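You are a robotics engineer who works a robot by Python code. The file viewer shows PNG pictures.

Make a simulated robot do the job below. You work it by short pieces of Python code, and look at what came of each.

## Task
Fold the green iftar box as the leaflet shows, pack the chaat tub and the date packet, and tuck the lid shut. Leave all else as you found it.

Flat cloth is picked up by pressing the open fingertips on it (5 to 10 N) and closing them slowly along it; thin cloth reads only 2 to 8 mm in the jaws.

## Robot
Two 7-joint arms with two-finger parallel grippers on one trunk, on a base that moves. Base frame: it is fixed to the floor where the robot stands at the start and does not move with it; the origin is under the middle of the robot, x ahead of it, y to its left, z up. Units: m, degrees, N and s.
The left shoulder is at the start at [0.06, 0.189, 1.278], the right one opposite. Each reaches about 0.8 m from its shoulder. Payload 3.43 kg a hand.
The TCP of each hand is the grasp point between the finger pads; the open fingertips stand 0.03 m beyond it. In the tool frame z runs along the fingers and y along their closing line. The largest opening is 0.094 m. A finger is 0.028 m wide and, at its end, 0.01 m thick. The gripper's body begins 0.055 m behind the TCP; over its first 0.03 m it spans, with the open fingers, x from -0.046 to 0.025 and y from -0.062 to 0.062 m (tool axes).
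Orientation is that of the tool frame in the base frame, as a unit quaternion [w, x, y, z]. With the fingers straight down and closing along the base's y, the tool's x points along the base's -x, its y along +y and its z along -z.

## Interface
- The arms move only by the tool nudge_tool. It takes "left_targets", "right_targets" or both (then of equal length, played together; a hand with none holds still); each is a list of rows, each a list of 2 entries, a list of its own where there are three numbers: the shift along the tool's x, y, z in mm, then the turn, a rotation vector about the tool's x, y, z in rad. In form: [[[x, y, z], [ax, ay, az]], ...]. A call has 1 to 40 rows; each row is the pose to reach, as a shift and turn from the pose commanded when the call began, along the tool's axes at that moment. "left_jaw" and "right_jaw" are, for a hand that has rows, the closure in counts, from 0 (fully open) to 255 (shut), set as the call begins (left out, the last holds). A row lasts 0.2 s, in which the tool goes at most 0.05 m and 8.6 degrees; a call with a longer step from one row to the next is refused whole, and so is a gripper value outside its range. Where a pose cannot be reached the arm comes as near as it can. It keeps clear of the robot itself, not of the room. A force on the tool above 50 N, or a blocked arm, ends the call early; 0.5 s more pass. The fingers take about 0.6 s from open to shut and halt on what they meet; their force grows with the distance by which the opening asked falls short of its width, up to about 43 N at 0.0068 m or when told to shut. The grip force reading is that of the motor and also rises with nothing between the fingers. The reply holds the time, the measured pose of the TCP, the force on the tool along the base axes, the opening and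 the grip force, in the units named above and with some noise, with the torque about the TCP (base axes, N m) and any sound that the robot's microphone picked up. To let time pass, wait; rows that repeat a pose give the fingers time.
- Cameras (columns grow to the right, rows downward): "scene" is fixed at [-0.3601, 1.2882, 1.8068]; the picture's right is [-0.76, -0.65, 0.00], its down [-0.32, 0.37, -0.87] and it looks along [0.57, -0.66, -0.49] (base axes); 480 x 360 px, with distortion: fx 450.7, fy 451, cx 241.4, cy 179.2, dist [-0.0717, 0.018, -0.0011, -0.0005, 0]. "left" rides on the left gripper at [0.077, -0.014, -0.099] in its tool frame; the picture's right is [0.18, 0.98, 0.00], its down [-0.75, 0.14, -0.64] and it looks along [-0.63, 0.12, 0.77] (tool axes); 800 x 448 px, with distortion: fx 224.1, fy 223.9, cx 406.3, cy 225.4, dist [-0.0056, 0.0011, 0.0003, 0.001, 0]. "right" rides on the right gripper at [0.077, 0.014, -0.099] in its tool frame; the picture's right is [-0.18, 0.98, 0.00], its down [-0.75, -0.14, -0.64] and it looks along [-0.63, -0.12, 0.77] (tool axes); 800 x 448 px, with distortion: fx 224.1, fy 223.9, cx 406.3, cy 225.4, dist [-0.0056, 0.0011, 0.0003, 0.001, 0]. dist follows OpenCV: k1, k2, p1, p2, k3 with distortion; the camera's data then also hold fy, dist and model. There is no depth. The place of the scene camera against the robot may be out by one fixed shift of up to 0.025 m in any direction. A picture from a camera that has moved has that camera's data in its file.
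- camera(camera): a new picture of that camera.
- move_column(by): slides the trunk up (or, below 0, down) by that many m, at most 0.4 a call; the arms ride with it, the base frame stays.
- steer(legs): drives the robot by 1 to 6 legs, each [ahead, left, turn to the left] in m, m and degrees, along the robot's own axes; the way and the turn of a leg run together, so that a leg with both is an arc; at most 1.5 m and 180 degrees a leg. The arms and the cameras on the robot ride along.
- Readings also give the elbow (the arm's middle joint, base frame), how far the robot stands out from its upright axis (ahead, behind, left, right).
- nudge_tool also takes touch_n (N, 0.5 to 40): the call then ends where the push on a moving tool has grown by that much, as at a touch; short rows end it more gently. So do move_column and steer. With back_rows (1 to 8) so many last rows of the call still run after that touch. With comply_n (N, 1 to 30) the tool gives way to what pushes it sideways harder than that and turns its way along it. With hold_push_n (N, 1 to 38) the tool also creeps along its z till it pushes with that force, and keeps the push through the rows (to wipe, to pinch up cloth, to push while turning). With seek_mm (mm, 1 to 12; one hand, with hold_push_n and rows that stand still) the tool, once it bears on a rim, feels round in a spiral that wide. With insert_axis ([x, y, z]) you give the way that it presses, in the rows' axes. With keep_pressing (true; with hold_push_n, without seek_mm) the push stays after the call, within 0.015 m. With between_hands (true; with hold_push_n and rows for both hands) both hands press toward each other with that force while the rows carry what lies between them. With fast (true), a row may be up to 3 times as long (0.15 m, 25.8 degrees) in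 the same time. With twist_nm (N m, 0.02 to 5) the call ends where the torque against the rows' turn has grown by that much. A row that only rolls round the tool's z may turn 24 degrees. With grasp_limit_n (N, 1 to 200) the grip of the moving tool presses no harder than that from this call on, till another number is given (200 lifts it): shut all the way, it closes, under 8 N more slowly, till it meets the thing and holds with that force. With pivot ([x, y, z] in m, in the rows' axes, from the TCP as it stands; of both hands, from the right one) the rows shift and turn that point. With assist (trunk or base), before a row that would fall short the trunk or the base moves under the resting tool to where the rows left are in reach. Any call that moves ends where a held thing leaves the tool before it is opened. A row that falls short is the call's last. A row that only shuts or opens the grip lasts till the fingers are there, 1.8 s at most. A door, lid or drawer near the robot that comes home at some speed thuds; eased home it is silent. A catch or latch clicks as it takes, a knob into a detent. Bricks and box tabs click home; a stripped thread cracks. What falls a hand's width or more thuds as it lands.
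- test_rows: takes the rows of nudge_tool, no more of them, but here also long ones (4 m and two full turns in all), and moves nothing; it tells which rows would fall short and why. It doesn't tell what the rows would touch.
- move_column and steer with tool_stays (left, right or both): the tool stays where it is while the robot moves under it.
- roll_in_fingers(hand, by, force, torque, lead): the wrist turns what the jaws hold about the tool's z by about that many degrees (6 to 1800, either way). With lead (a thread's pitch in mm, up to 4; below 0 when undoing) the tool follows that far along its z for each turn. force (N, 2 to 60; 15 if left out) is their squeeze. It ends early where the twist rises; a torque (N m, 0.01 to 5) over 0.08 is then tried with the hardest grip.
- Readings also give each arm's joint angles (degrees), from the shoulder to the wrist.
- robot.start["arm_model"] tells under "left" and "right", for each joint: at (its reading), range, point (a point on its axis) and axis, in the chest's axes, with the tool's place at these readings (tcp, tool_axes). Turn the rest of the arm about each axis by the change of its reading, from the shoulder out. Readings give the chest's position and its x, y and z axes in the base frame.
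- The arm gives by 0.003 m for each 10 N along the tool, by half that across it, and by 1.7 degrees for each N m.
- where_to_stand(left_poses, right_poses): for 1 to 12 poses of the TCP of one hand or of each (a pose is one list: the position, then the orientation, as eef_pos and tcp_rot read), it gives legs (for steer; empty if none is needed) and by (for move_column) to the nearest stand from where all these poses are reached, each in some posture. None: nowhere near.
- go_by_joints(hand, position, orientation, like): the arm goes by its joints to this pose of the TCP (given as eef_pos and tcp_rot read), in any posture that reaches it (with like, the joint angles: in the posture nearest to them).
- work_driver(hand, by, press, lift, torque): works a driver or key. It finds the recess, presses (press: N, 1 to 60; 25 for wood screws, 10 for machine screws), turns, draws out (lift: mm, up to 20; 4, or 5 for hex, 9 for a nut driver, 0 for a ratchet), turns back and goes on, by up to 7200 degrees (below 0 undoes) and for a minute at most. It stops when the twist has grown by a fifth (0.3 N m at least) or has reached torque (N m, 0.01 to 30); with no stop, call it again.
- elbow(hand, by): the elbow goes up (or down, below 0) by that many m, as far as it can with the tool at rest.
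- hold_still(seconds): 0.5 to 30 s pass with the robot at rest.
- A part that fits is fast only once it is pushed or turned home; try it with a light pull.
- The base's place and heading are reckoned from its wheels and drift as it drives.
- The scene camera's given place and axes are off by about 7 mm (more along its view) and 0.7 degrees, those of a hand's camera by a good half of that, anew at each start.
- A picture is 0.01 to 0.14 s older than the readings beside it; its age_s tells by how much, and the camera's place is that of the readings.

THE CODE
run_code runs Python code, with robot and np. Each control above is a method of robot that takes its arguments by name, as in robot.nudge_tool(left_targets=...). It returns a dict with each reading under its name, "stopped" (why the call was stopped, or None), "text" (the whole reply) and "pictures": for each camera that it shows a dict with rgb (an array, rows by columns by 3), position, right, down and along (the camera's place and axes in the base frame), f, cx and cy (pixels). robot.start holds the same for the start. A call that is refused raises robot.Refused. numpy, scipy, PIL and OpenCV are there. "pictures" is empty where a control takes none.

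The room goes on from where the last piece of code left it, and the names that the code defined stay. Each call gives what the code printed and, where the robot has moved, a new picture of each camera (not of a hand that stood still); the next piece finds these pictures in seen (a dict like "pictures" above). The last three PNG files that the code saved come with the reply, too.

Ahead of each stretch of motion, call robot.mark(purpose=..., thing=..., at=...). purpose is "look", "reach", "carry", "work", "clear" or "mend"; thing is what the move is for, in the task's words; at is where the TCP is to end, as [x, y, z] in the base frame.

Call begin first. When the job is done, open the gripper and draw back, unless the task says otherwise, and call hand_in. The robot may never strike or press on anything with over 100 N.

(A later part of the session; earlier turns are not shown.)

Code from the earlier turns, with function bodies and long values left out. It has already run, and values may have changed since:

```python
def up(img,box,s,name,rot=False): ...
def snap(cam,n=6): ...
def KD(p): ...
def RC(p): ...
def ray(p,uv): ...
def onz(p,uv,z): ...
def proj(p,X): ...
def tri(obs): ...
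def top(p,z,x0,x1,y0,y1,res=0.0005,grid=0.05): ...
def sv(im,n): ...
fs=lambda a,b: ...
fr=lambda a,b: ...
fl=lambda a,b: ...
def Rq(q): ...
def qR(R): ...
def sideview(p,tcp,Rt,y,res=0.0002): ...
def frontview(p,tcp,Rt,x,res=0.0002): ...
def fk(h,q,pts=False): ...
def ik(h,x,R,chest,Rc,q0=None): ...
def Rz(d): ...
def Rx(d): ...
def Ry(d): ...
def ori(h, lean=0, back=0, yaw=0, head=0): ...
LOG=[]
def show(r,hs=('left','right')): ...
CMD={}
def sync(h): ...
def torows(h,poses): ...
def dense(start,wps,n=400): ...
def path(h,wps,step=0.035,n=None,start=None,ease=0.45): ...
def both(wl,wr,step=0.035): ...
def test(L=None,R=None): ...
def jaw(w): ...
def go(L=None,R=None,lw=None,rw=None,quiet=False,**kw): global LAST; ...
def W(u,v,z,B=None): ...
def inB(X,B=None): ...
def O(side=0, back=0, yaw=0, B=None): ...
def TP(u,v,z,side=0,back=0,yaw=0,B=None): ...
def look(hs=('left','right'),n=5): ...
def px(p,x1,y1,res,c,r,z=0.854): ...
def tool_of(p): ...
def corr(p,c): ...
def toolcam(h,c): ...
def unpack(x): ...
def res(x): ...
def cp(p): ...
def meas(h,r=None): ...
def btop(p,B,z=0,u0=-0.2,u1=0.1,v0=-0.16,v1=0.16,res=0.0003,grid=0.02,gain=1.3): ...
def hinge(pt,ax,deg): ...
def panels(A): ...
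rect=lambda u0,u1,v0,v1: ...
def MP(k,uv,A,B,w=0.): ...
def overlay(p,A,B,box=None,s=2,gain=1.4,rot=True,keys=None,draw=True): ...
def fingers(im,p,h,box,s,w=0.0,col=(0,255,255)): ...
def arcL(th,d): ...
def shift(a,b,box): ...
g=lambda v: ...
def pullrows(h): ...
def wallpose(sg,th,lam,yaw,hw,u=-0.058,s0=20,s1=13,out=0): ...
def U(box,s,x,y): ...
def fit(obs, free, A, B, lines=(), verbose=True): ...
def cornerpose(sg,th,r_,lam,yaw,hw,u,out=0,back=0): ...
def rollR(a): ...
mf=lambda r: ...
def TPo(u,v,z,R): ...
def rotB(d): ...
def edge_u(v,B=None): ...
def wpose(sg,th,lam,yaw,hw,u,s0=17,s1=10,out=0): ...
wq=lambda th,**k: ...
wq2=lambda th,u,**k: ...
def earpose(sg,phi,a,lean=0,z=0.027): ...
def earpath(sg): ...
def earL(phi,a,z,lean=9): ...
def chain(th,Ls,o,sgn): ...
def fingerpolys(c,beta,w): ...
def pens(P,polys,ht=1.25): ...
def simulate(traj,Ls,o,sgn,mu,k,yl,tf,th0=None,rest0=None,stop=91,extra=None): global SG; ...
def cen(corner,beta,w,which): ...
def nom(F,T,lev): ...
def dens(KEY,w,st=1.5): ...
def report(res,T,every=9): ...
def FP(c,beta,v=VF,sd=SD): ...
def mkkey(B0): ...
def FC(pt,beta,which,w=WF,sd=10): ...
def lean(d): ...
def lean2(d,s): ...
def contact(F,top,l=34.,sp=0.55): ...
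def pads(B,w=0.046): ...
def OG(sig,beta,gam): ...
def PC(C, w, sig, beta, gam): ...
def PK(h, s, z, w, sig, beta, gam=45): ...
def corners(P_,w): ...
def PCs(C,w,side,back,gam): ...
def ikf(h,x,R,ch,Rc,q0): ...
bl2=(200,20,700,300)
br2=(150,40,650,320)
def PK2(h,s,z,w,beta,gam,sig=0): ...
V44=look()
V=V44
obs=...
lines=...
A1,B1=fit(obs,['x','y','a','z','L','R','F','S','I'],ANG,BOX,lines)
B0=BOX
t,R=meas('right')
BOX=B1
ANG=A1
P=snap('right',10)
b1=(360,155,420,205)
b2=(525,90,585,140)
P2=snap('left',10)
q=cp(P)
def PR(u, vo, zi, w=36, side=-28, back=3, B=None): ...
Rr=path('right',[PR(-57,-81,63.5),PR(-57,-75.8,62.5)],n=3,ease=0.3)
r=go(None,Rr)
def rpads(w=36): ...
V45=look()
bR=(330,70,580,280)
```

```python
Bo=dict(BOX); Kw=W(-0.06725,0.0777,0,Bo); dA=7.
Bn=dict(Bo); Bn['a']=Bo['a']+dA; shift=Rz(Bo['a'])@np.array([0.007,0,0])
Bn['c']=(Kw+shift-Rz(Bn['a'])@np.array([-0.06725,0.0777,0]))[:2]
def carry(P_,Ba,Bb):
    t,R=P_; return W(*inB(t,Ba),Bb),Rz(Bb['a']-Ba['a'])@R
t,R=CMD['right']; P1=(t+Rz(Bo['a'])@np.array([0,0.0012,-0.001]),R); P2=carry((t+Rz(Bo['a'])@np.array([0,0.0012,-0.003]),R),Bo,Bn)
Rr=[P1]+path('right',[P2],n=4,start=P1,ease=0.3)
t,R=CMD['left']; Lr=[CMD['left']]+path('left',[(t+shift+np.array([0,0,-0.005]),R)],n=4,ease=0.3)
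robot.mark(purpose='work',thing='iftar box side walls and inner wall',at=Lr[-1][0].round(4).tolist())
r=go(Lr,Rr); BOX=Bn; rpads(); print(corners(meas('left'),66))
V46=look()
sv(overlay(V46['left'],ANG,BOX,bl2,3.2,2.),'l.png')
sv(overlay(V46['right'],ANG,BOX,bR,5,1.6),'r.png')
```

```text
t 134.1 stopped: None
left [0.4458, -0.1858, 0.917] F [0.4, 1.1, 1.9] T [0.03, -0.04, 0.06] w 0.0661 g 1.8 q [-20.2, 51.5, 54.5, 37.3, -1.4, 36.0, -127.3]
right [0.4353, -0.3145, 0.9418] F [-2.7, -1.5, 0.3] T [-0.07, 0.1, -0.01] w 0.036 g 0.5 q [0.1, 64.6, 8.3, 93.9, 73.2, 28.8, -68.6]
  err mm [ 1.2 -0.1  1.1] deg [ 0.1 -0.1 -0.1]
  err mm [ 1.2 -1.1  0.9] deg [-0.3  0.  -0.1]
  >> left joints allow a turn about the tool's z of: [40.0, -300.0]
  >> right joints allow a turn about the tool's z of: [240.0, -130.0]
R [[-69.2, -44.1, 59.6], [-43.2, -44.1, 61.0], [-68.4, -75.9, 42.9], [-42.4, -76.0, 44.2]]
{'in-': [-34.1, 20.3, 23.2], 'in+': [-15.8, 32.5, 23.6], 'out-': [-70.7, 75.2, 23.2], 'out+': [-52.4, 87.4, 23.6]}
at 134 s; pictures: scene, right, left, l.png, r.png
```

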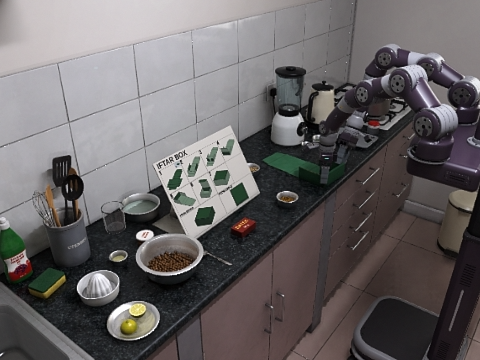

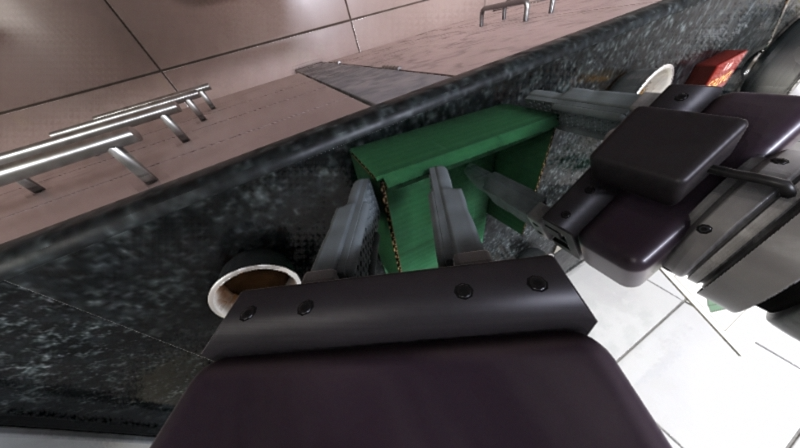

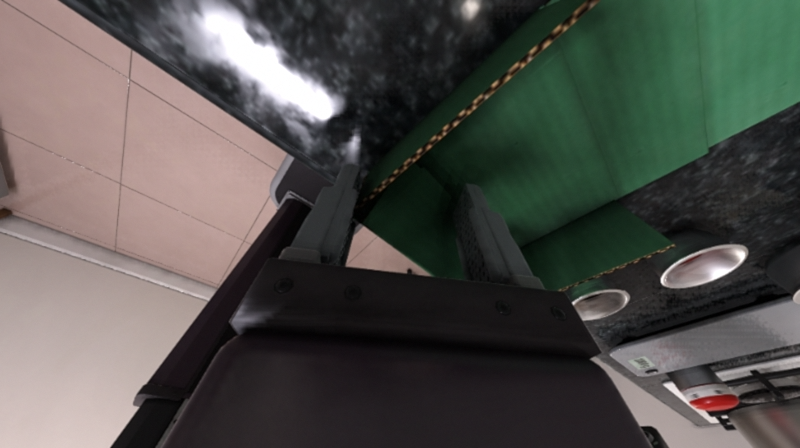

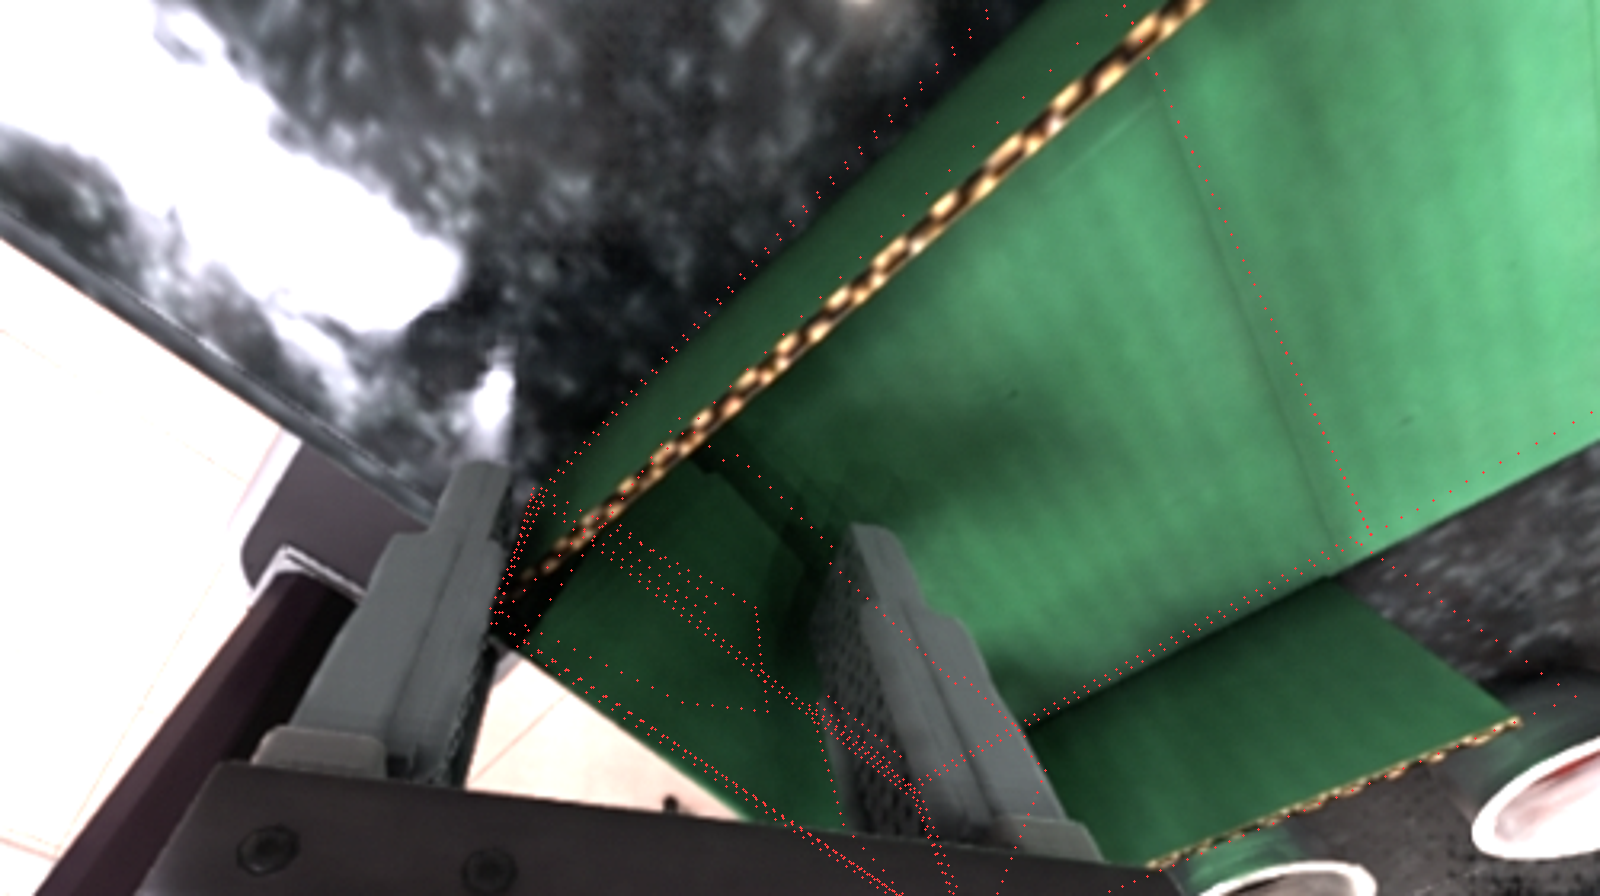

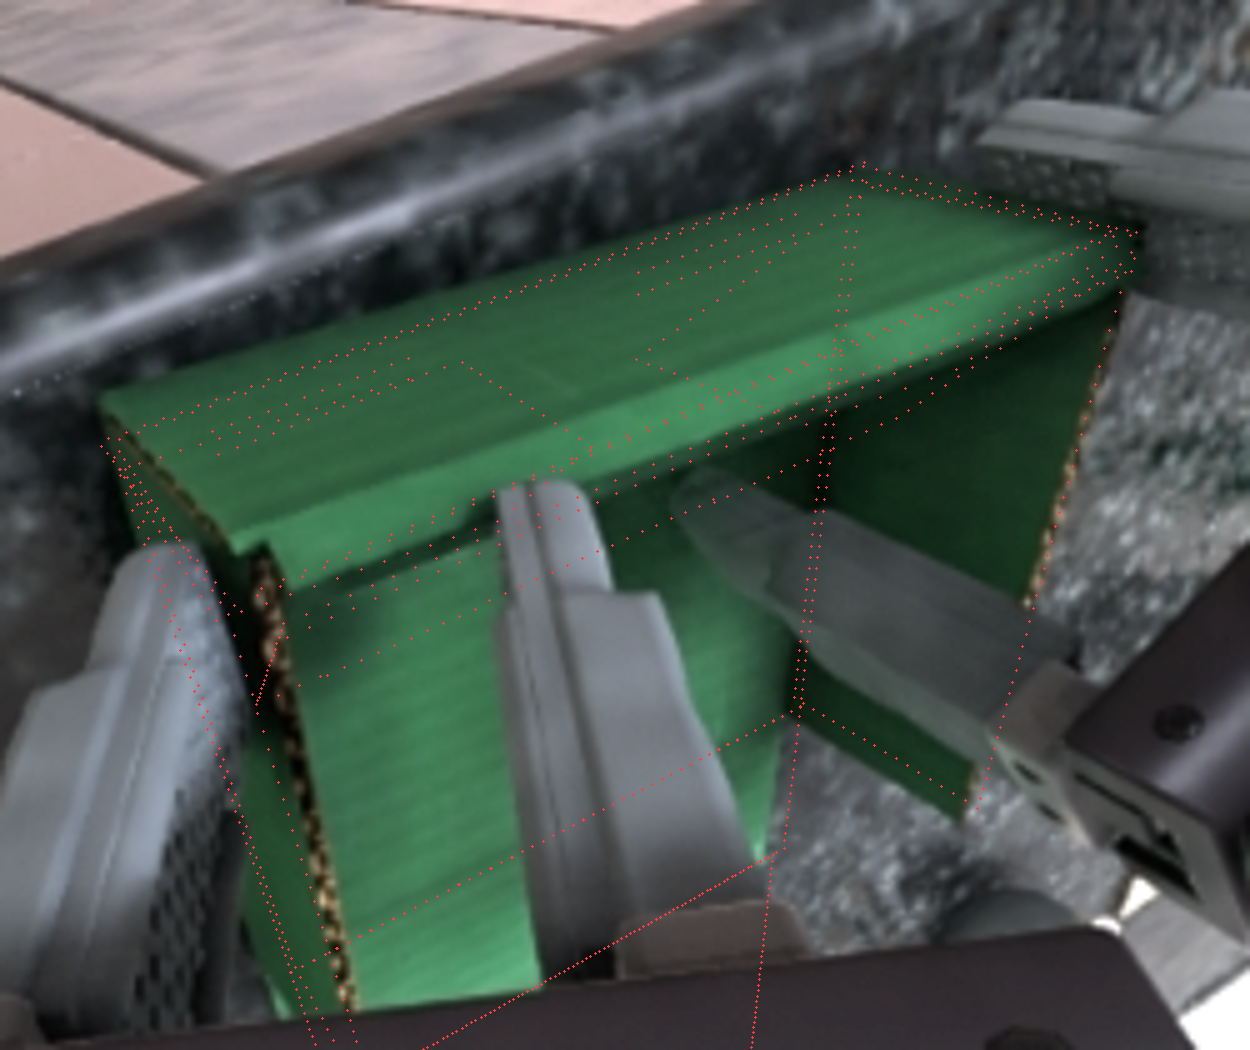

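```python
V=V46
obs=[(V['left'],'I',(-180.3,59,-2.5),U(bl2,3.2,704,470)),(V['left'],'I',(-127.5,73.7,-2.5),U(bl2,3.2,524,652)),
     (V['left'],'R',(64.3,-132,-1.25),U(bl2,3.2,1520,719)),(V['left'],'base',(64.3,-75.25,0),U(bl2,3.2,1328,577)),
     (V['right'],'F',(-66,-77.7,-2.5),U(bR,5,100,399)),(V['right'],'F',(-120.5,-77.7,-2.5),U(bR,5,235,548)),(V['right'],'S',(-127.5,-73.7,-2.5),U(bR,5,286,586)),(V['right'],'S',(-120.5,-73.7,-2.5),U(bR,5,264,541)),
     (V['right'],'L',(64.3,132,-1.25),U(bR,5,962,822)),(V['right'],'F',(-66,77.7,-2.5),U(bR,5,862,174)),(V['right'],'base',(64.3,75.25,0),U(bR,5,790,722))]
lines=[(V['left'],'L',(-63,132,-1.25),(64.3,132,-1.25),U(bl2,3.2,1192,3)),(V['left'],'L',(-63,132,-1.25),(64.3,132,-1.25),U(bl2,3.2,605,515)),
       (V['right'],'R',(-63,-132,-1.25),(64.3,-132,-1.25),U(bR,5,347,1005)),(V['right'],'R',(-63,-132,-1.25),(64.3,-132,-1.25),U(bR,5,264,595)),
       (V['left'],'I',(-127.5,73.7,-2.5),(-127.5,-73.7,-2.5),U(bl2,3.2,752,818))]
A1,B1=fit(obs,['x','y','a','L','R','F','S','I'],ANG,BOX,lines)
BOX=B1; ANG=A1; rpads(); print(corners(meas('left'),66)); print(edge_u(-0.078))
for L in LOG:
    if 'left_gripper_width' in L: pass
print([(L['clock'],L['left_gripper_width'],L['right_gripper_width']) for L in LOG][:45])
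```

```text
{'x': 489.6, 'y': -242.4, 'a': -2.3, 'L': 87.8, 'R': 91.7, 'F': 94.0, 'S': 9.3, 'I': 132.4} res [ 0.3  0.7 -0.5 -3.4  3.3  0.4  0.5 -1.9 -1.9 -2.9 -1.   0.4  0.2 -2.1
 -0.5 -0.1 -1.1  0.5  1.4 -2.5 -2.3 -1.7  0.1  0.2  0.2  0.2  1.2]
R [[-64.1, -45.4, 59.6], [-38.2, -43.9, 61.0], [-61.5, -77.2, 42.9], [-35.5, -75.7, 44.2]]
{'in-': [-32.8, 20.8, 23.2], 'in+': [-15.2, 34.1, 23.6], 'out-': [-72.4, 73.6, 23.2], 'out+': [-54.9, 86.8, 23.6]}
-0.08331851226053272
[(6.2, 0.0, 0.04), (7.3, 0.0, 0.0398), (10.4, 0.0, 0.0399), (14.8, 0.0, 0.0399), (17.0, 0.0, 0.0399), (19.3, 0.0, 0.0399), (20.4, 0.0, 0.0399), (21.9, 0.0, 0.0399), (23.8, 0.0, 0.0399), (26.1, 0.0, 0.0002), (29.2, 0.0, 0.0002), (32.3, 0.0, 0.0002), (33.2, 0.0, 0.0002), (36.3, 0.0, 0.0002), (36.9, 0.0, 0.0002), (38.8, 0.0, 0.0002), (41.2, 0.0, 0.0002), (45.7, 0.0, 0.0002), (49.4, 0.0, 0.0002), (52.5, 0.0, 0.0002), (53.4, 0.0, 0.0002), (55.0, 0.0, 0.0002), (55.8, 0.0, 0.0002), (59.9, 0.0, 0.0002), (63.1, 0.0, 0.0002), (66.0, 0.0, 0.0002), (67.3, 0.0, 0.0002), (70.0, 0.0, 0.056), (72.4, 0.0, 0.0562), (77.0, 0.0, 0.0121), (81.6, 0.0, 0.008), (85.2, 0.0, 0.0794), (91.2, 0.0, 0.0001), (92.7, 0.0, 0.0001), (93.6, 0.0, 0.0001), (96.9, 0.0563, 0.0001), (98.0, 0.0199, 0.0001), (100.2, 0.0702, 0.0001), (107.0, 0.0462, 0.0001), (110.2, 0.0456, 0.0001), (112.8, 0.0466, 0.0001), (113.8, 0.0466, 0.0001), (116.3, 0.0462, 0.0001), (117.8, 0.0462, 0.0001), (119.3, 0.0567, 0.0001)]
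at 134 s; pictures: none, as the robot has not moved
```

```python
KK=np.array([-67.25,77.7])
t,R=meas('left'); po=inB(t+R@np.array([0,-0.033,0.03]))*1000; g=np.radians(53); d=np.array([np.cos(g),-np.sin(g)]); e=np.array([np.sin(g),np.cos(g)])
h0,s0=-(po[:2]-KK)@d,(po[:2]-KK)@e; print(h0,s0)
sync('left'); sync('right')
t,R=CMD['right']; PRt=(t+np.array([0,0,-0.002]),R)
steps=[(56,21,54.5),(46,19,56),(37,17.5,57)]
robot.mark(purpose='work',thing='iftar box inner wall',at=PK2(h0-1,s0,16,26,0,58)[0].round(4).tolist())
for i,(w,z,g) in enumerate(steps):
    Lr=path('left',[PK2(h0-1.2,s0,z,w,0,g)],n=1)
    r=go(Lr,[PRt] if i==0 else None,lw=w/1000,quiet=True)
    show(r); print([l for l in r['text'].split('\n') if 'sound' in l or 'click' in l or 'hear' in l])
    if r['stopped'] or np.linalg.norm(r['left_force'])>18 or r['left_grip_force']>15: break
rpads(); print(corners(meas('left'),r['left_gripper_width']*1000))
V47=look()
sv(overlay(V47['left'],ANG,BOX,bl2,3.2,2.),'l.png')
sv(overlay(V47['right'],ANG,BOX,bR,5,1.6),'r.png')
```

```text
-0.17522674544006853 4.365625980080425
t 134.8 stopped: None
left [0.4434, -0.1834, 0.9137] F [1.8, 0.7, 2.3] T [-0.03, -0.05, 0.05] w 0.056 g 1.6 q [-19.7, 52.3, 54.1, 37.1, -0.1, 36.6, -130.3]
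right [0.437, -0.3151, 0.9415] F [1.3, -4.7, 4.7] T [-0.08, -0.01, -0.09] w 0.0363 g 1.5 q [0.2, 64.7, 8.3, 93.7, 73.4, 28.7, -68.7]
[]
t 135.6 stopped: None
left [0.4406, -0.1805, 0.9133] F [0.5, 1.3, 4.1] T [-0.06, -0.02, 0.1] w 0.0469 g 2.0 q [-19.3, 51.4, 55.0, 37.8, -0.3, 35.5, -132.1]
right [0.4372, -0.315, 0.9413] F [-1.0, -4.8, 3.1] T [-0.1, 0.02, -0.08] w 0.0363 g 2.1 q [0.2, 64.7, 8.3, 93.7, 73.4, 28.6, -68.7]
[]
t 136.3 stopped: None
left [0.4382, -0.176, 0.9121] F [2.3, 1.9, 4.5] T [-0.01, -0.04, 0.09] w 0.0377 g 3.9 q [-19.0, 50.9, 55.7, 38.3, -0.4, 34.8, -133.2]
right [0.4374, -0.315, 0.9411] F [-0.4, -5.4, 4.8] T [-0.12, -0.03, -0.12] w 0.0367 g 2.7 q [0.2, 64.7, 8.4, 93.7, 73.6, 28.5, -68.9]
[]
R [[-64.8, -46.6, 59.5], [-38.8, -45.2, 60.9], [-62.1, -78.4, 42.9], [-36.2, -77.0, 44.3]]
{'in-': [-51.7, 41.2, 18.6], 'in+': [-33.3, 53.2, 18.6], 'out-': [-72.3, 72.8, 18.5], 'out+': [-53.9, 84.8, 18.6]}
at 136 s; pictures: scene, left, l.png, r.png
```

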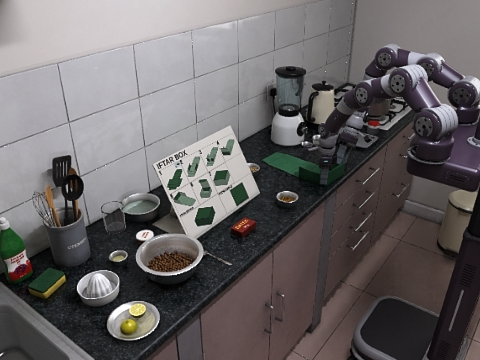

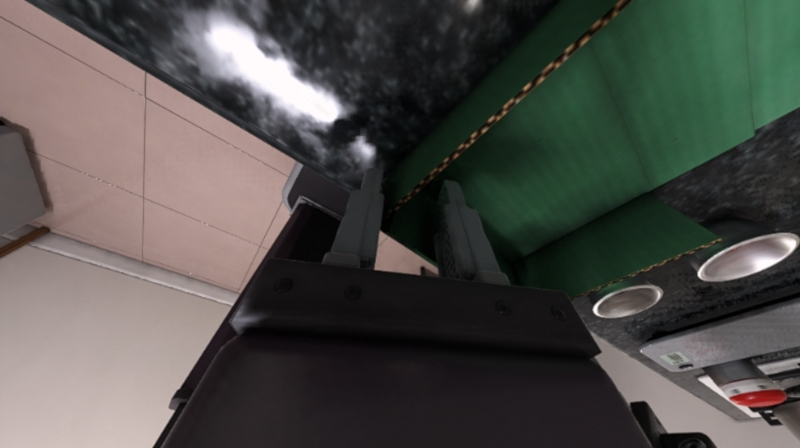

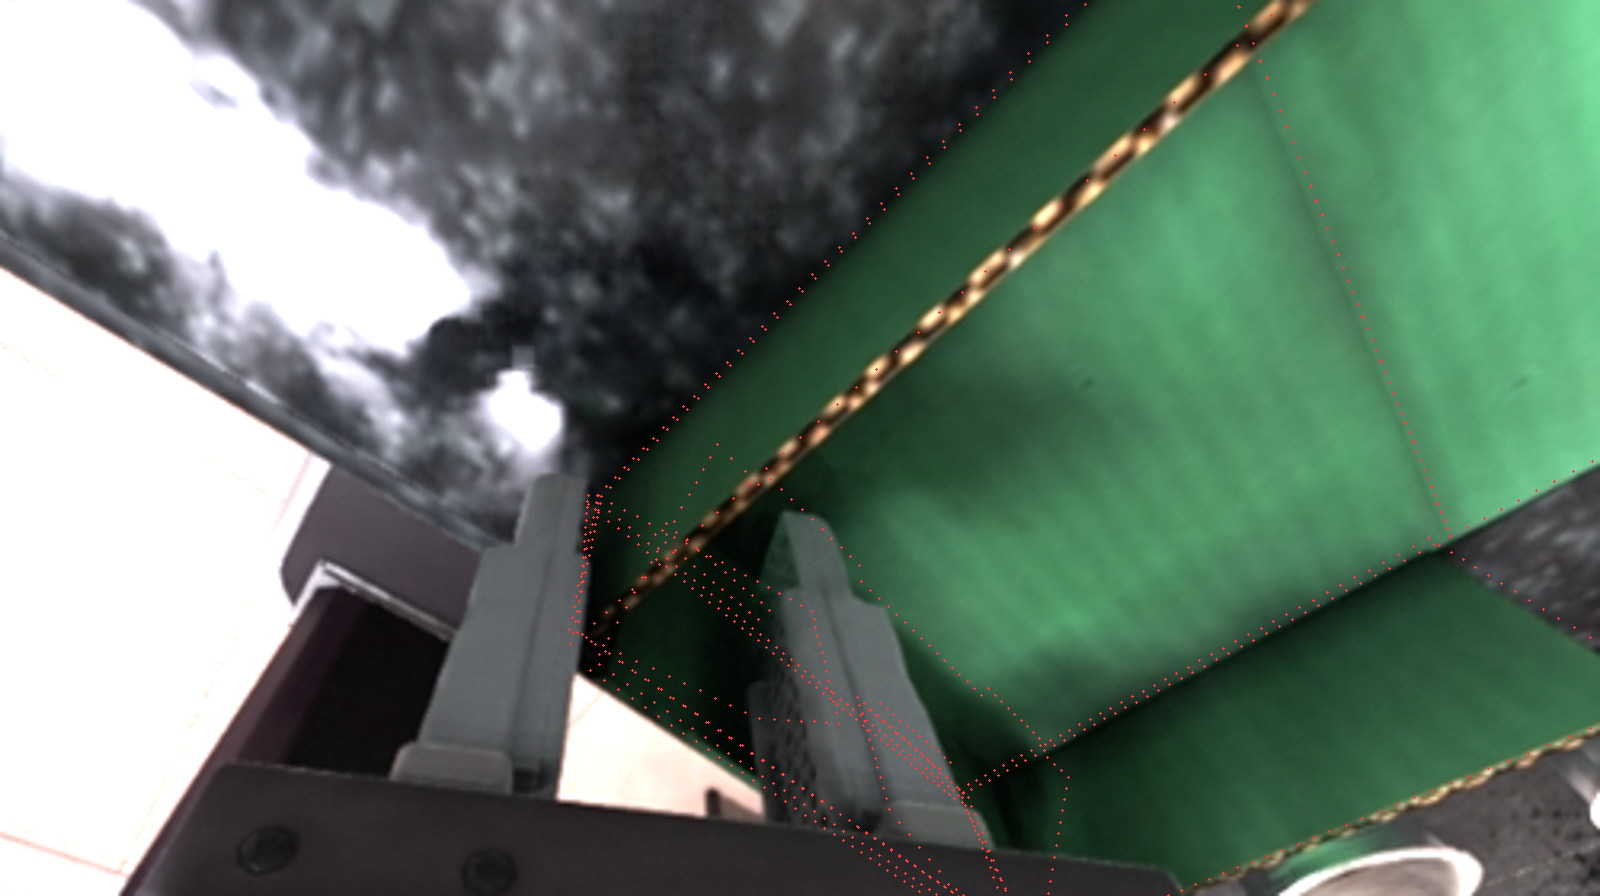

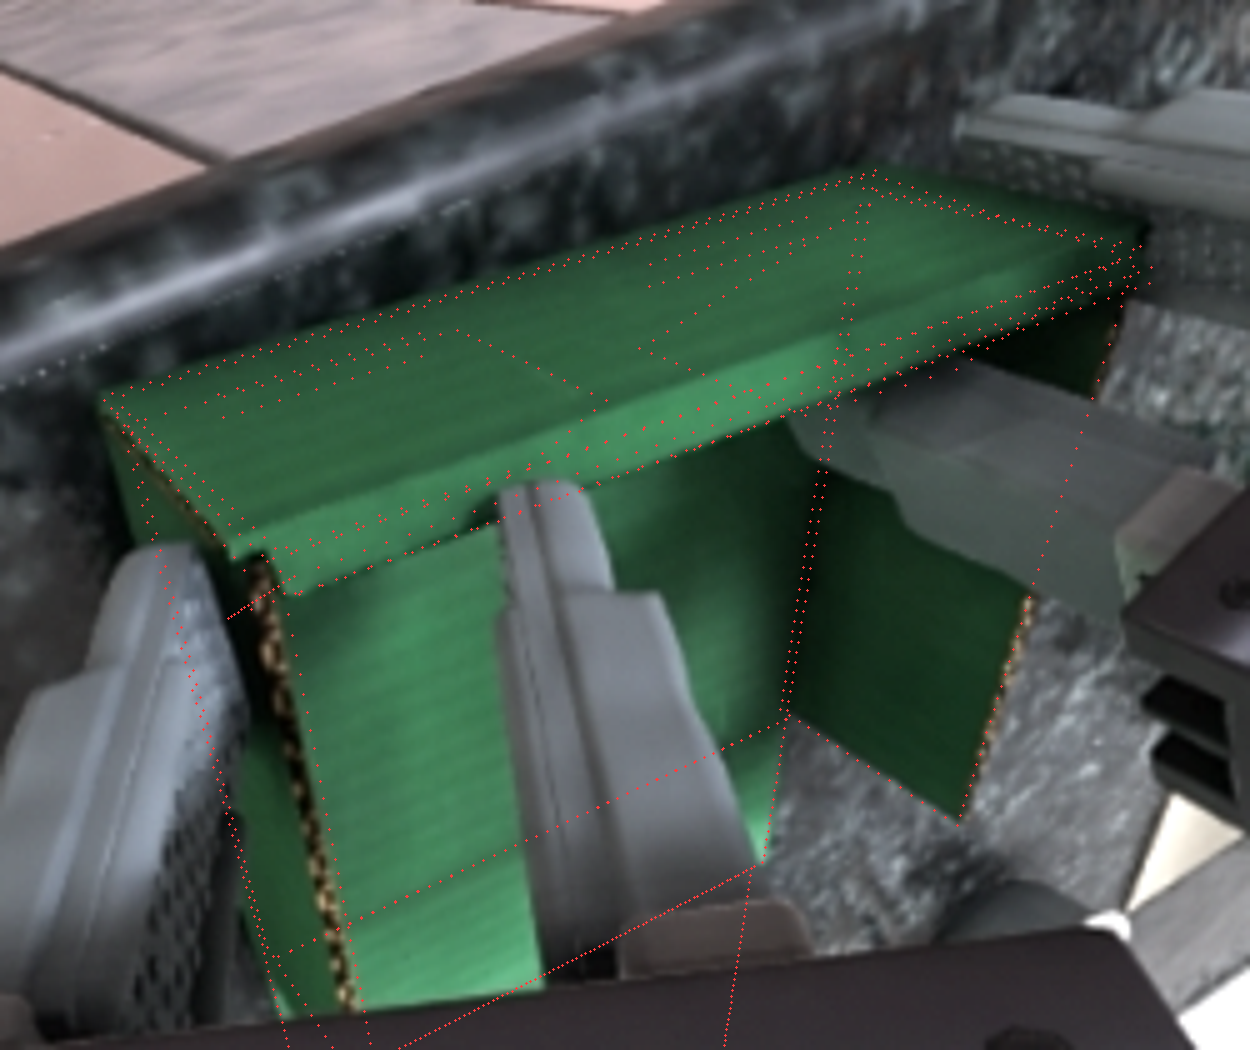

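```python
def sounds(r):
    known=('clock','left_','right_','trunk','robot x','stands out','chest','left joints','right joints')
    print([l for l in r['text'].split('\n') if not l.startswith(known)])
Lr=path('left',[PK2(h0-1.5,s0,16,28,0,58)],n=1)
r=go(Lr,None,lw=0.027,quiet=True); show(r); sounds(r)
print(corners(meas('left'),r['left_gripper_width']*1000))
if not r['stopped'] and np.linalg.norm(r['left_force'])<18:
    t,R=CMD['right']; Rb=Rz(BOX['a'])
    Rr=path('right',[(t+Rb@np.array([0.001,0.0,-0.010]),R)],n=4,ease=0.)
    robot.mark(purpose='work',thing='iftar box inner wall top (tabs into slots)',at=Rr[-1][0].round(4).tolist())
    r=go(None,Rr,quiet=True); show(r); sounds(r); rpads()
V48=look()
sv(overlay(V48['left'],ANG,BOX,bl2,3.2,2.5,draw=False),'l.png')
sv(overlay(V48['right'],ANG,BOX,bR,5,1.6,draw=False),'r.png')
```

```text
t 137.3 stopped: None
left [0.4364, -0.1741, 0.9107] F [2.7, 3.5, 6.5] T [0.05, -0.08, 0.23] w 0.03 g 12.5 q [-18.6, 50.4, 56.4, 38.8, -0.2, 34.0, -134.2]
right [0.4368, -0.3157, 0.9402] F [-0.2, -4.8, 3.7] T [-0.17, -0.02, -0.09] w 0.0364 g 1.7 q [0.2, 64.8, 8.4, 93.7, 73.6, 28.5, -68.9]
[]
{'in-': [-53.7, 47.4, 18.6], 'in+': [-35.2, 59.3, 18.7], 'out-': [-69.9, 72.7, 18.5], 'out+': [-51.4, 84.5, 18.6]}
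t 138.2 stopped: None
left [0.4362, -0.174, 0.9105] F [6.4, 3.6, 3.5] T [0.21, -0.03, 0.16] w 0.0298 g 11.9 q [-18.6, 51.0, 55.9, 38.4, -0.4, 34.3, -134.1]
right [0.4359, -0.3172, 0.9391] F [-2.8, -5.9, 27.4] T [0.68, 0.29, 0.05] w 0.0374 g 5.7 q [0.8, 65.8, 8.3, 92.4, 73.1, 30.0, -69.0]
[]
R [[-63.6, -46.6, 56.7], [-37.7, -45.1, 58.1], [-60.9, -78.0, 39.4], [-35.0, -76.6, 40.8]]
at 139 s; pictures: scene, left, l.png, r.png
```

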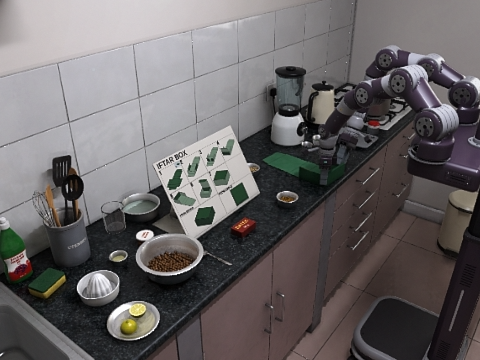

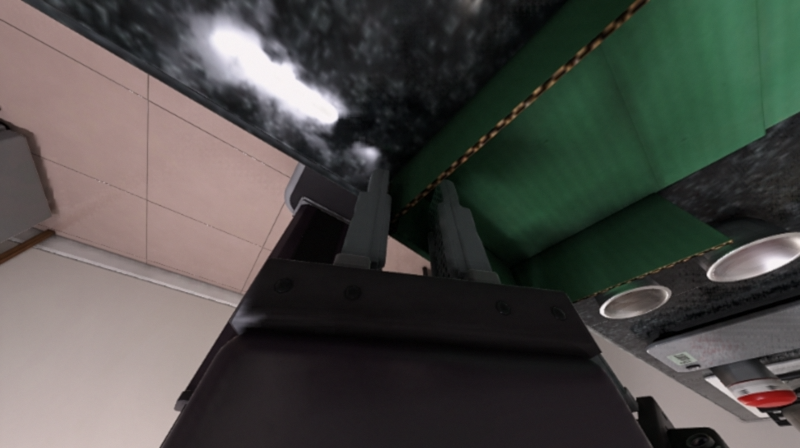

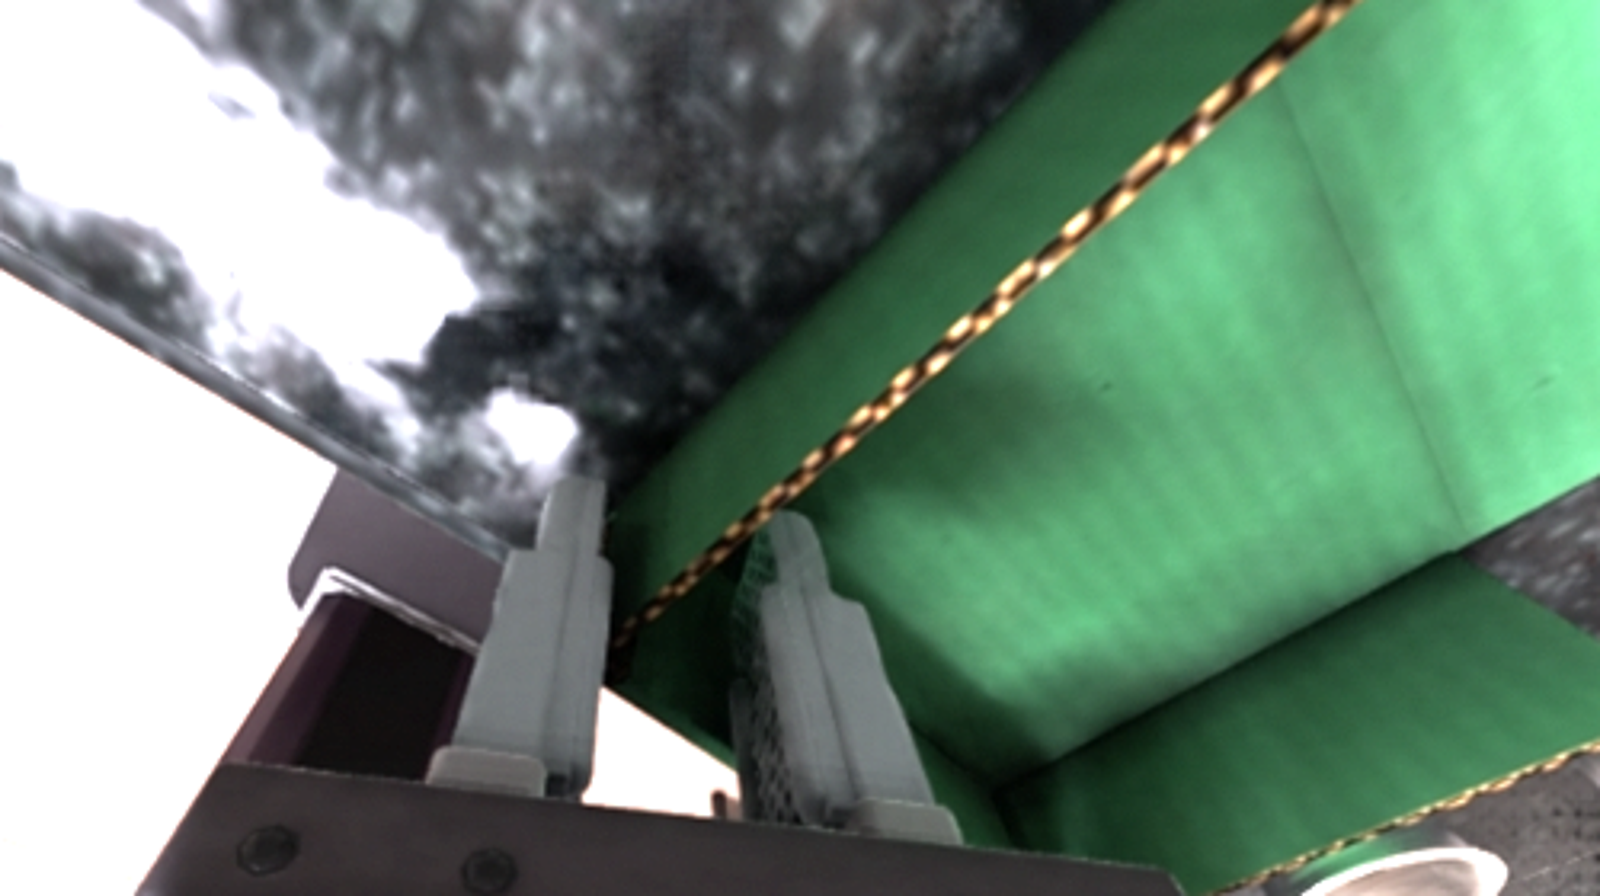

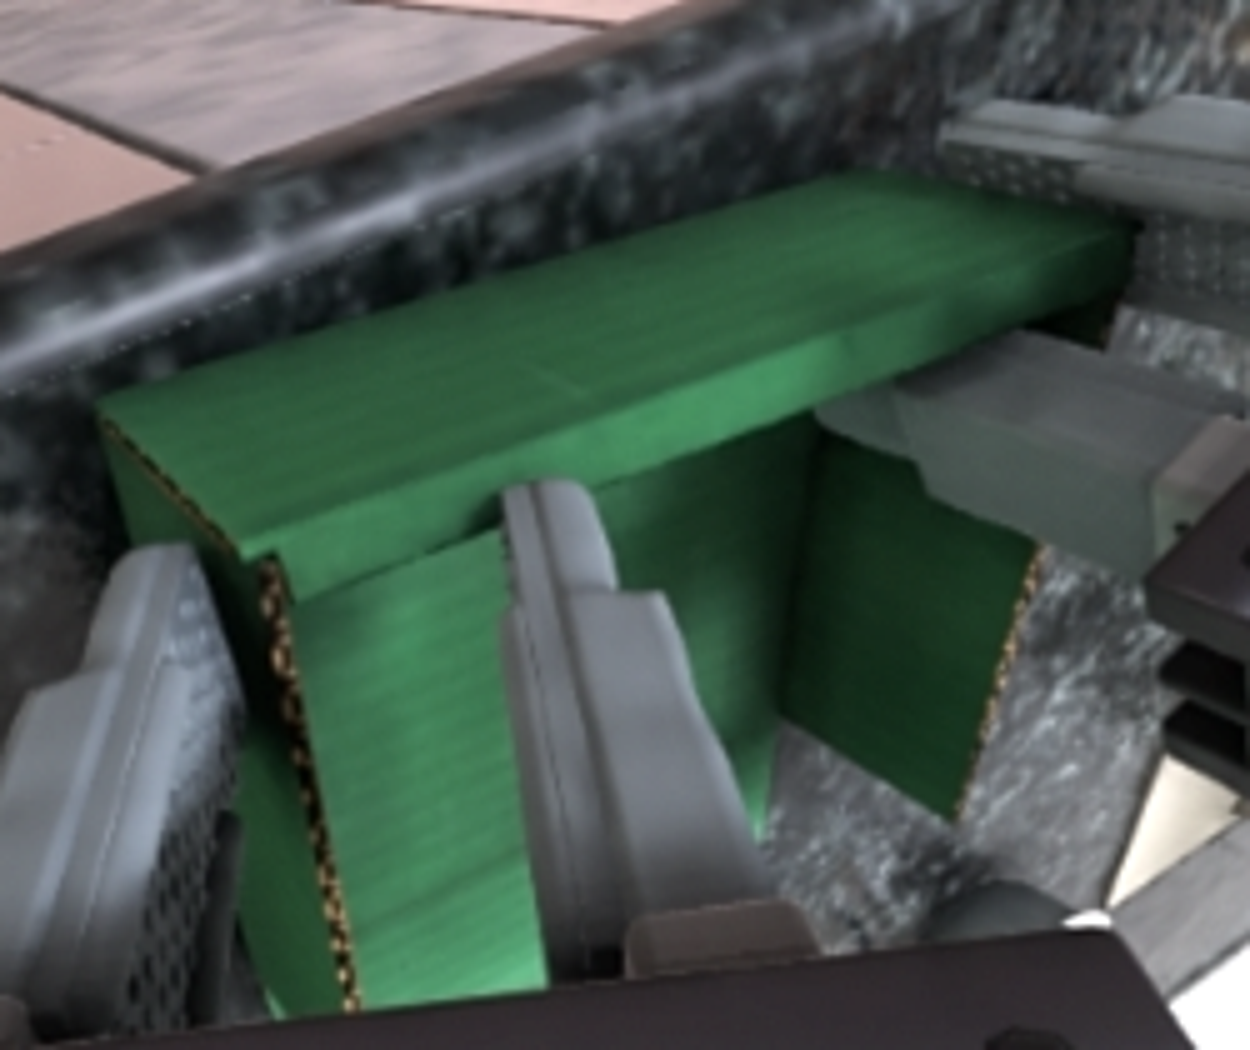

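```python
V=V48
P2=snap('left',16); P2['hand']='left'
obs=[(V['left'],'R',(64.3,-132,-1.25),(732,242)),(V['left'],'base',(64.3,-75.25,0),U(bl2,3.2,1455,551)),
     (V['right'],'F',(-66,-77.7,-2.5),U(bR,5,96,405)),(V['right'],'F',(-120.5,-77.7,-2.5),U(bR,5,243,556)),(V['right'],'S',(-127.5,-73.7,-2.5),U(bR,5,296,600)),(V['right'],'S',(-120.5,-73.7,-2.5),U(bR,5,272,548)),
     (V['right'],'L',(64.3,132,-1.25),U(bR,5,956,820)),(V['right'],'F',(-66,77.7,-2.5),U(bR,5,850,169)),(V['right'],'base',(64.3,75.25,0),U(bR,5,779,718)),(V['left'],'B',(122.5,-76.7,0),(765,135))]
lines=[(V['left'],'L',(-63,132,-1.25),(64.3,132,-1.25),U(bl2,3.2,1345,3)),(V['left'],'L',(-63,132,-1.25),(64.3,132,-1.25),U(bl2,3.2,650,612)),
       (V['right'],'R',(-63,-132,-1.25),(64.3,-132,-1.25),U(bR,5,352,1005)),(V['right'],'R',(-63,-132,-1.25),(64.3,-132,-1.25),U(bR,5,272,600)),
       (V['left'],'base',(-63,-75.25,0),(64.3,-75.25,0),U(bl2,3.2,1100,735))]
A0=dict(ANG); A0.update(S=68,I=105,F=91)
A1,B1=fit(obs,['x','y','a','L','R','F'],A0,BOX,lines)
bz=(470,215,570,295)
im=overlay(P2,A1,B1,bz,12,5.,draw=False); sv(im,'l.png'); sv(overlay(P2,A1,B1,bz,12,5.,keys=['base','I']),'l2.png')
sv(overlay(V['right'],A1,B1,bR,5,1.6),'r.png')
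B0=BOX; BOX=B1; print(corners(meas('left'),29.8)); rpads(37.4); BOX=B0
```

```text
{'x': 489.0, 'y': -243.3, 'a': -2.5, 'L': 89.0, 'R': 91.2, 'F': 93.5} res [ 2.6 -0.9 -0.3 -0.7 -1.5 -3.8 -0.5 -1.3 -0.5  1.1  1.   0.1 -1.4  1.5
  2.6 -1.2 -1.5 -0.4 -0.4 -0.  -0.   0.6 -0.5  0.1  0.1]
{'in-': [-56.5, 48.7, 16.5], 'in+': [-38.0, 60.6, 16.5], 'out-': [-72.7, 73.7, 16.5], 'out+': [-54.2, 85.6, 16.6]}
R [[-63.3, -45.1, 56.9], [-37.4, -43.4, 58.3], [-60.2, -77.7, 38.8], [-34.3, -76.0, 40.2]]
at 139 s; pictures: l.png, l2.png, r.png
```

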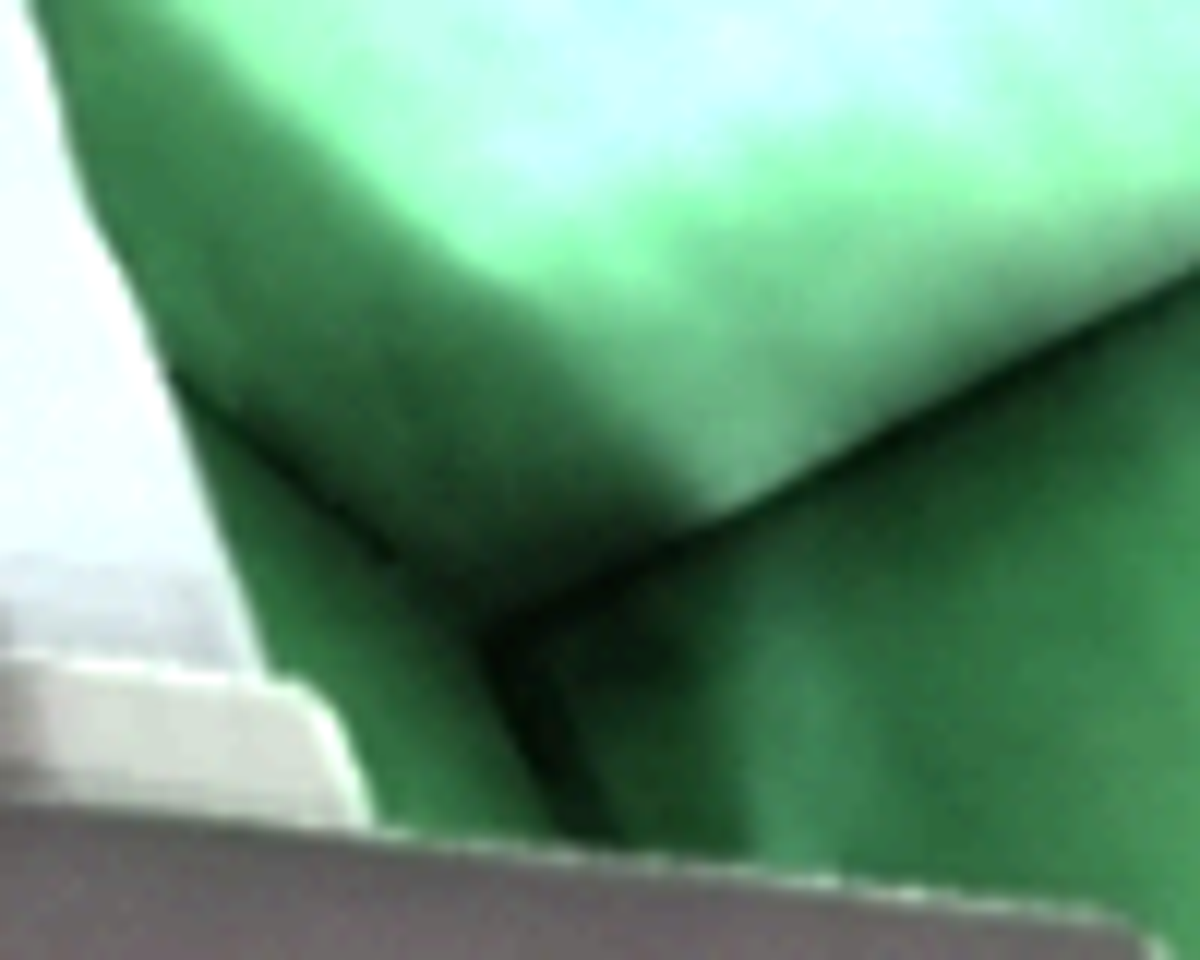

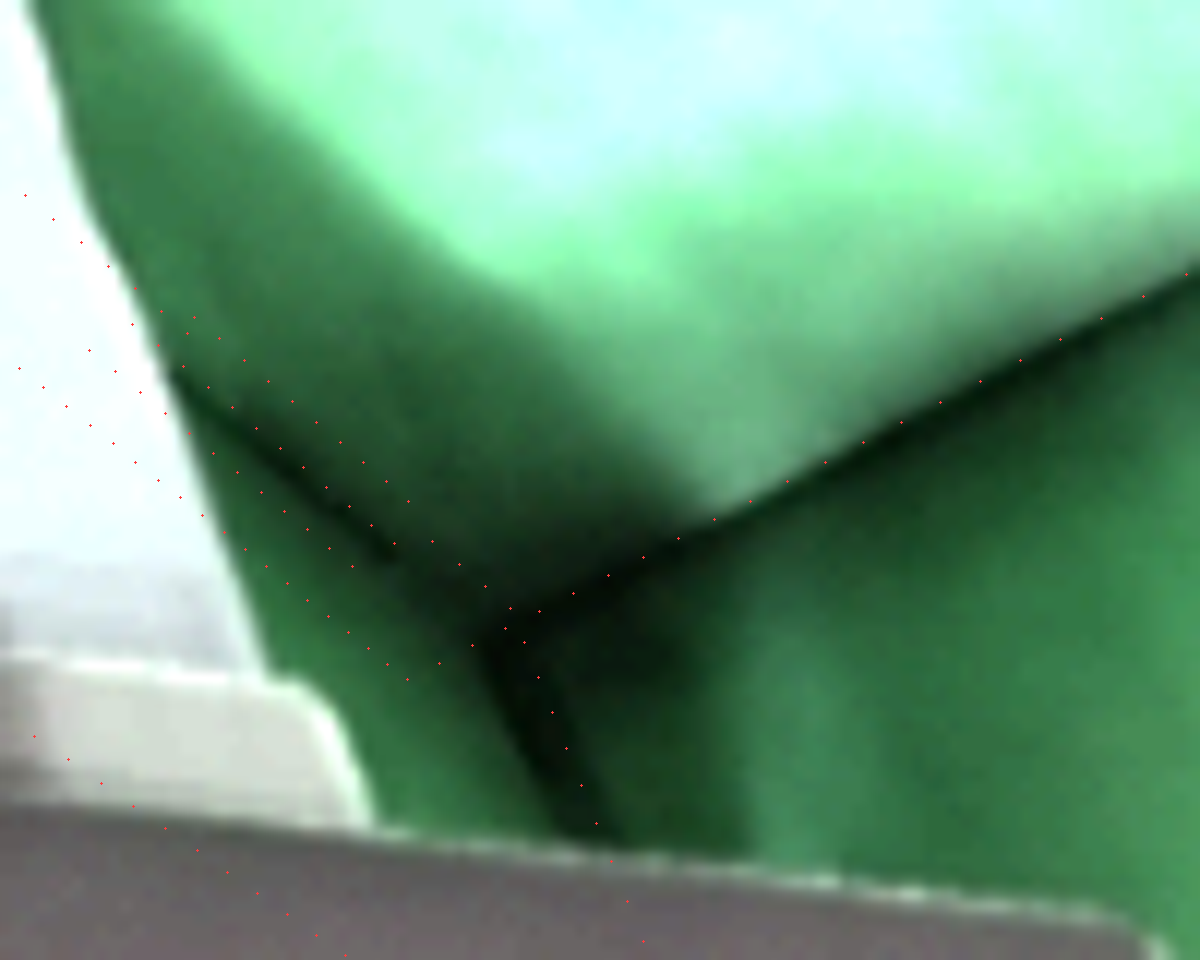

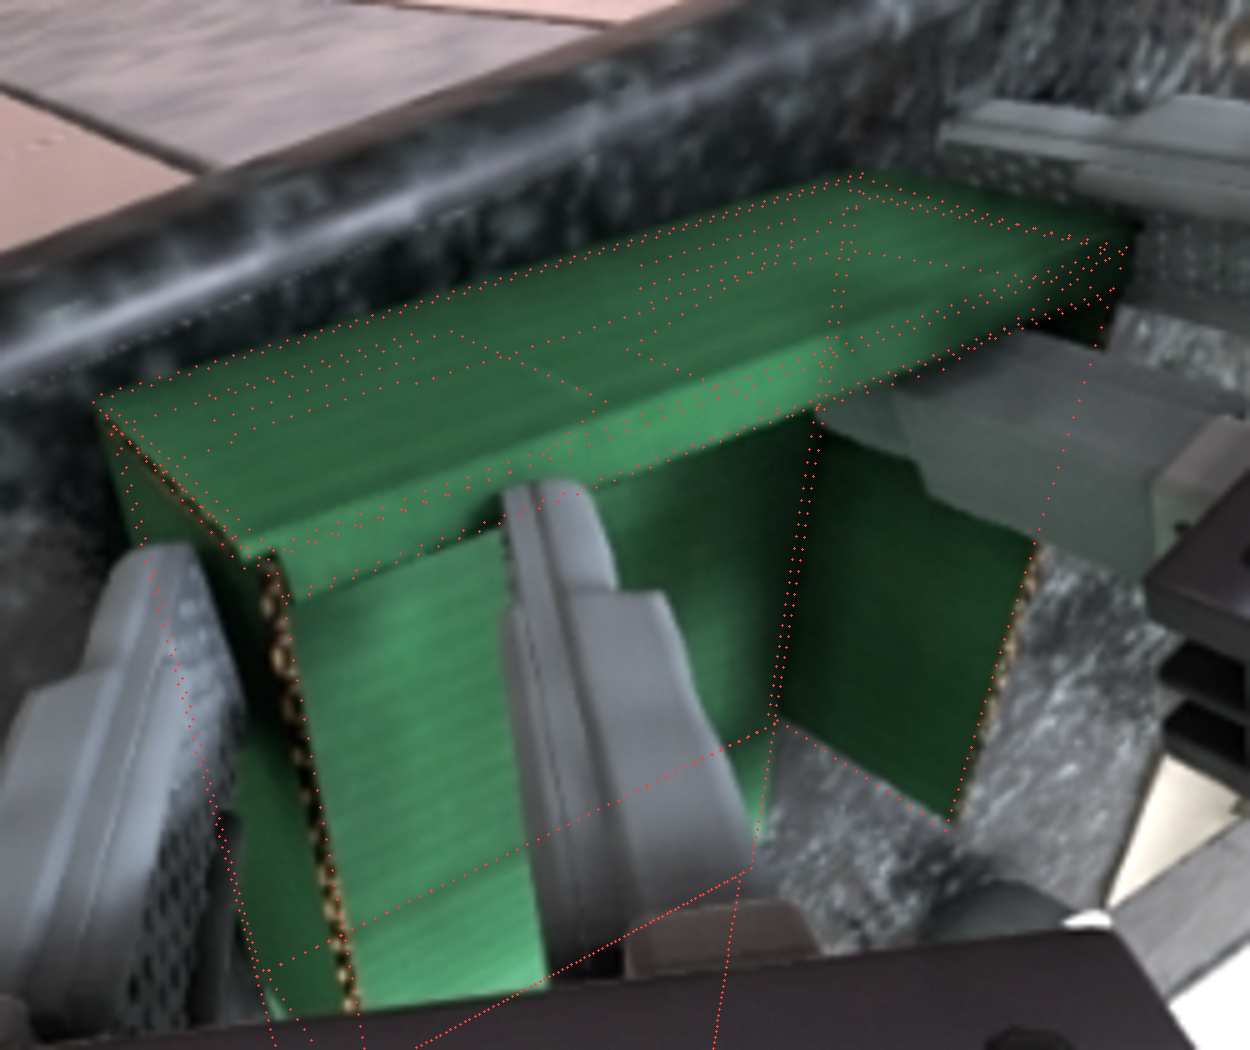

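```python
BOX=B1; ANG=A1
t,R=CMD['left']; Lr=path('left',[(t+np.array([0,0,-0.006]),R)],n=3,ease=0.)
t,R=CMD['right']; Rr=path('right',[(t+np.array([0,0,-0.0015]),R)],n=3,ease=0.)
robot.mark(purpose='work',thing='iftar box inner wall top (tabs into slots)',at=Lr[-1][0].round(4).tolist())
r=go(Lr,Rr,quiet=True); show(r); sounds(r); rpads(37.4); print(corners(meas('left'),r['left_gripper_width']*1000))
V49=look()
sv(overlay(V49['left'],ANG,BOX,bl2,3.2,2.5,draw=False),'l.png')
sv(overlay(V49['right'],ANG,BOX,bR,5,1.6,draw=False),'r.png')
```

```text
t 140.2 stopped: None
left [0.4369, -0.1721, 0.9092] F [4.6, 5.3, 12.1] T [0.04, 0.2, 0.27] w 0.0298 g 12.0 q [-18.4, 51.7, 55.6, 38.1, 0.1, 34.5, -134.7]
right [0.437, -0.3152, 0.9378] F [-3.6, -6.7, 24.5] T [0.51, 0.22, 0.09] w 0.0371 g 5.4 q [0.9, 66.2, 8.2, 92.0, 72.9, 30.2, -69.0]
[]
R [[-62.2, -45.6, 57.3], [-36.2, -44.0, 58.7], [-59.0, -78.3, 39.3], [-33.1, -76.6, 40.8]]
{'in-': [-55.6, 48.5, 16.5], 'in+': [-37.1, 60.4, 16.5], 'out-': [-71.7, 73.5, 16.4], 'out+': [-53.3, 85.5, 16.4]}
at 140 s; pictures: scene, l.png, r.png
```

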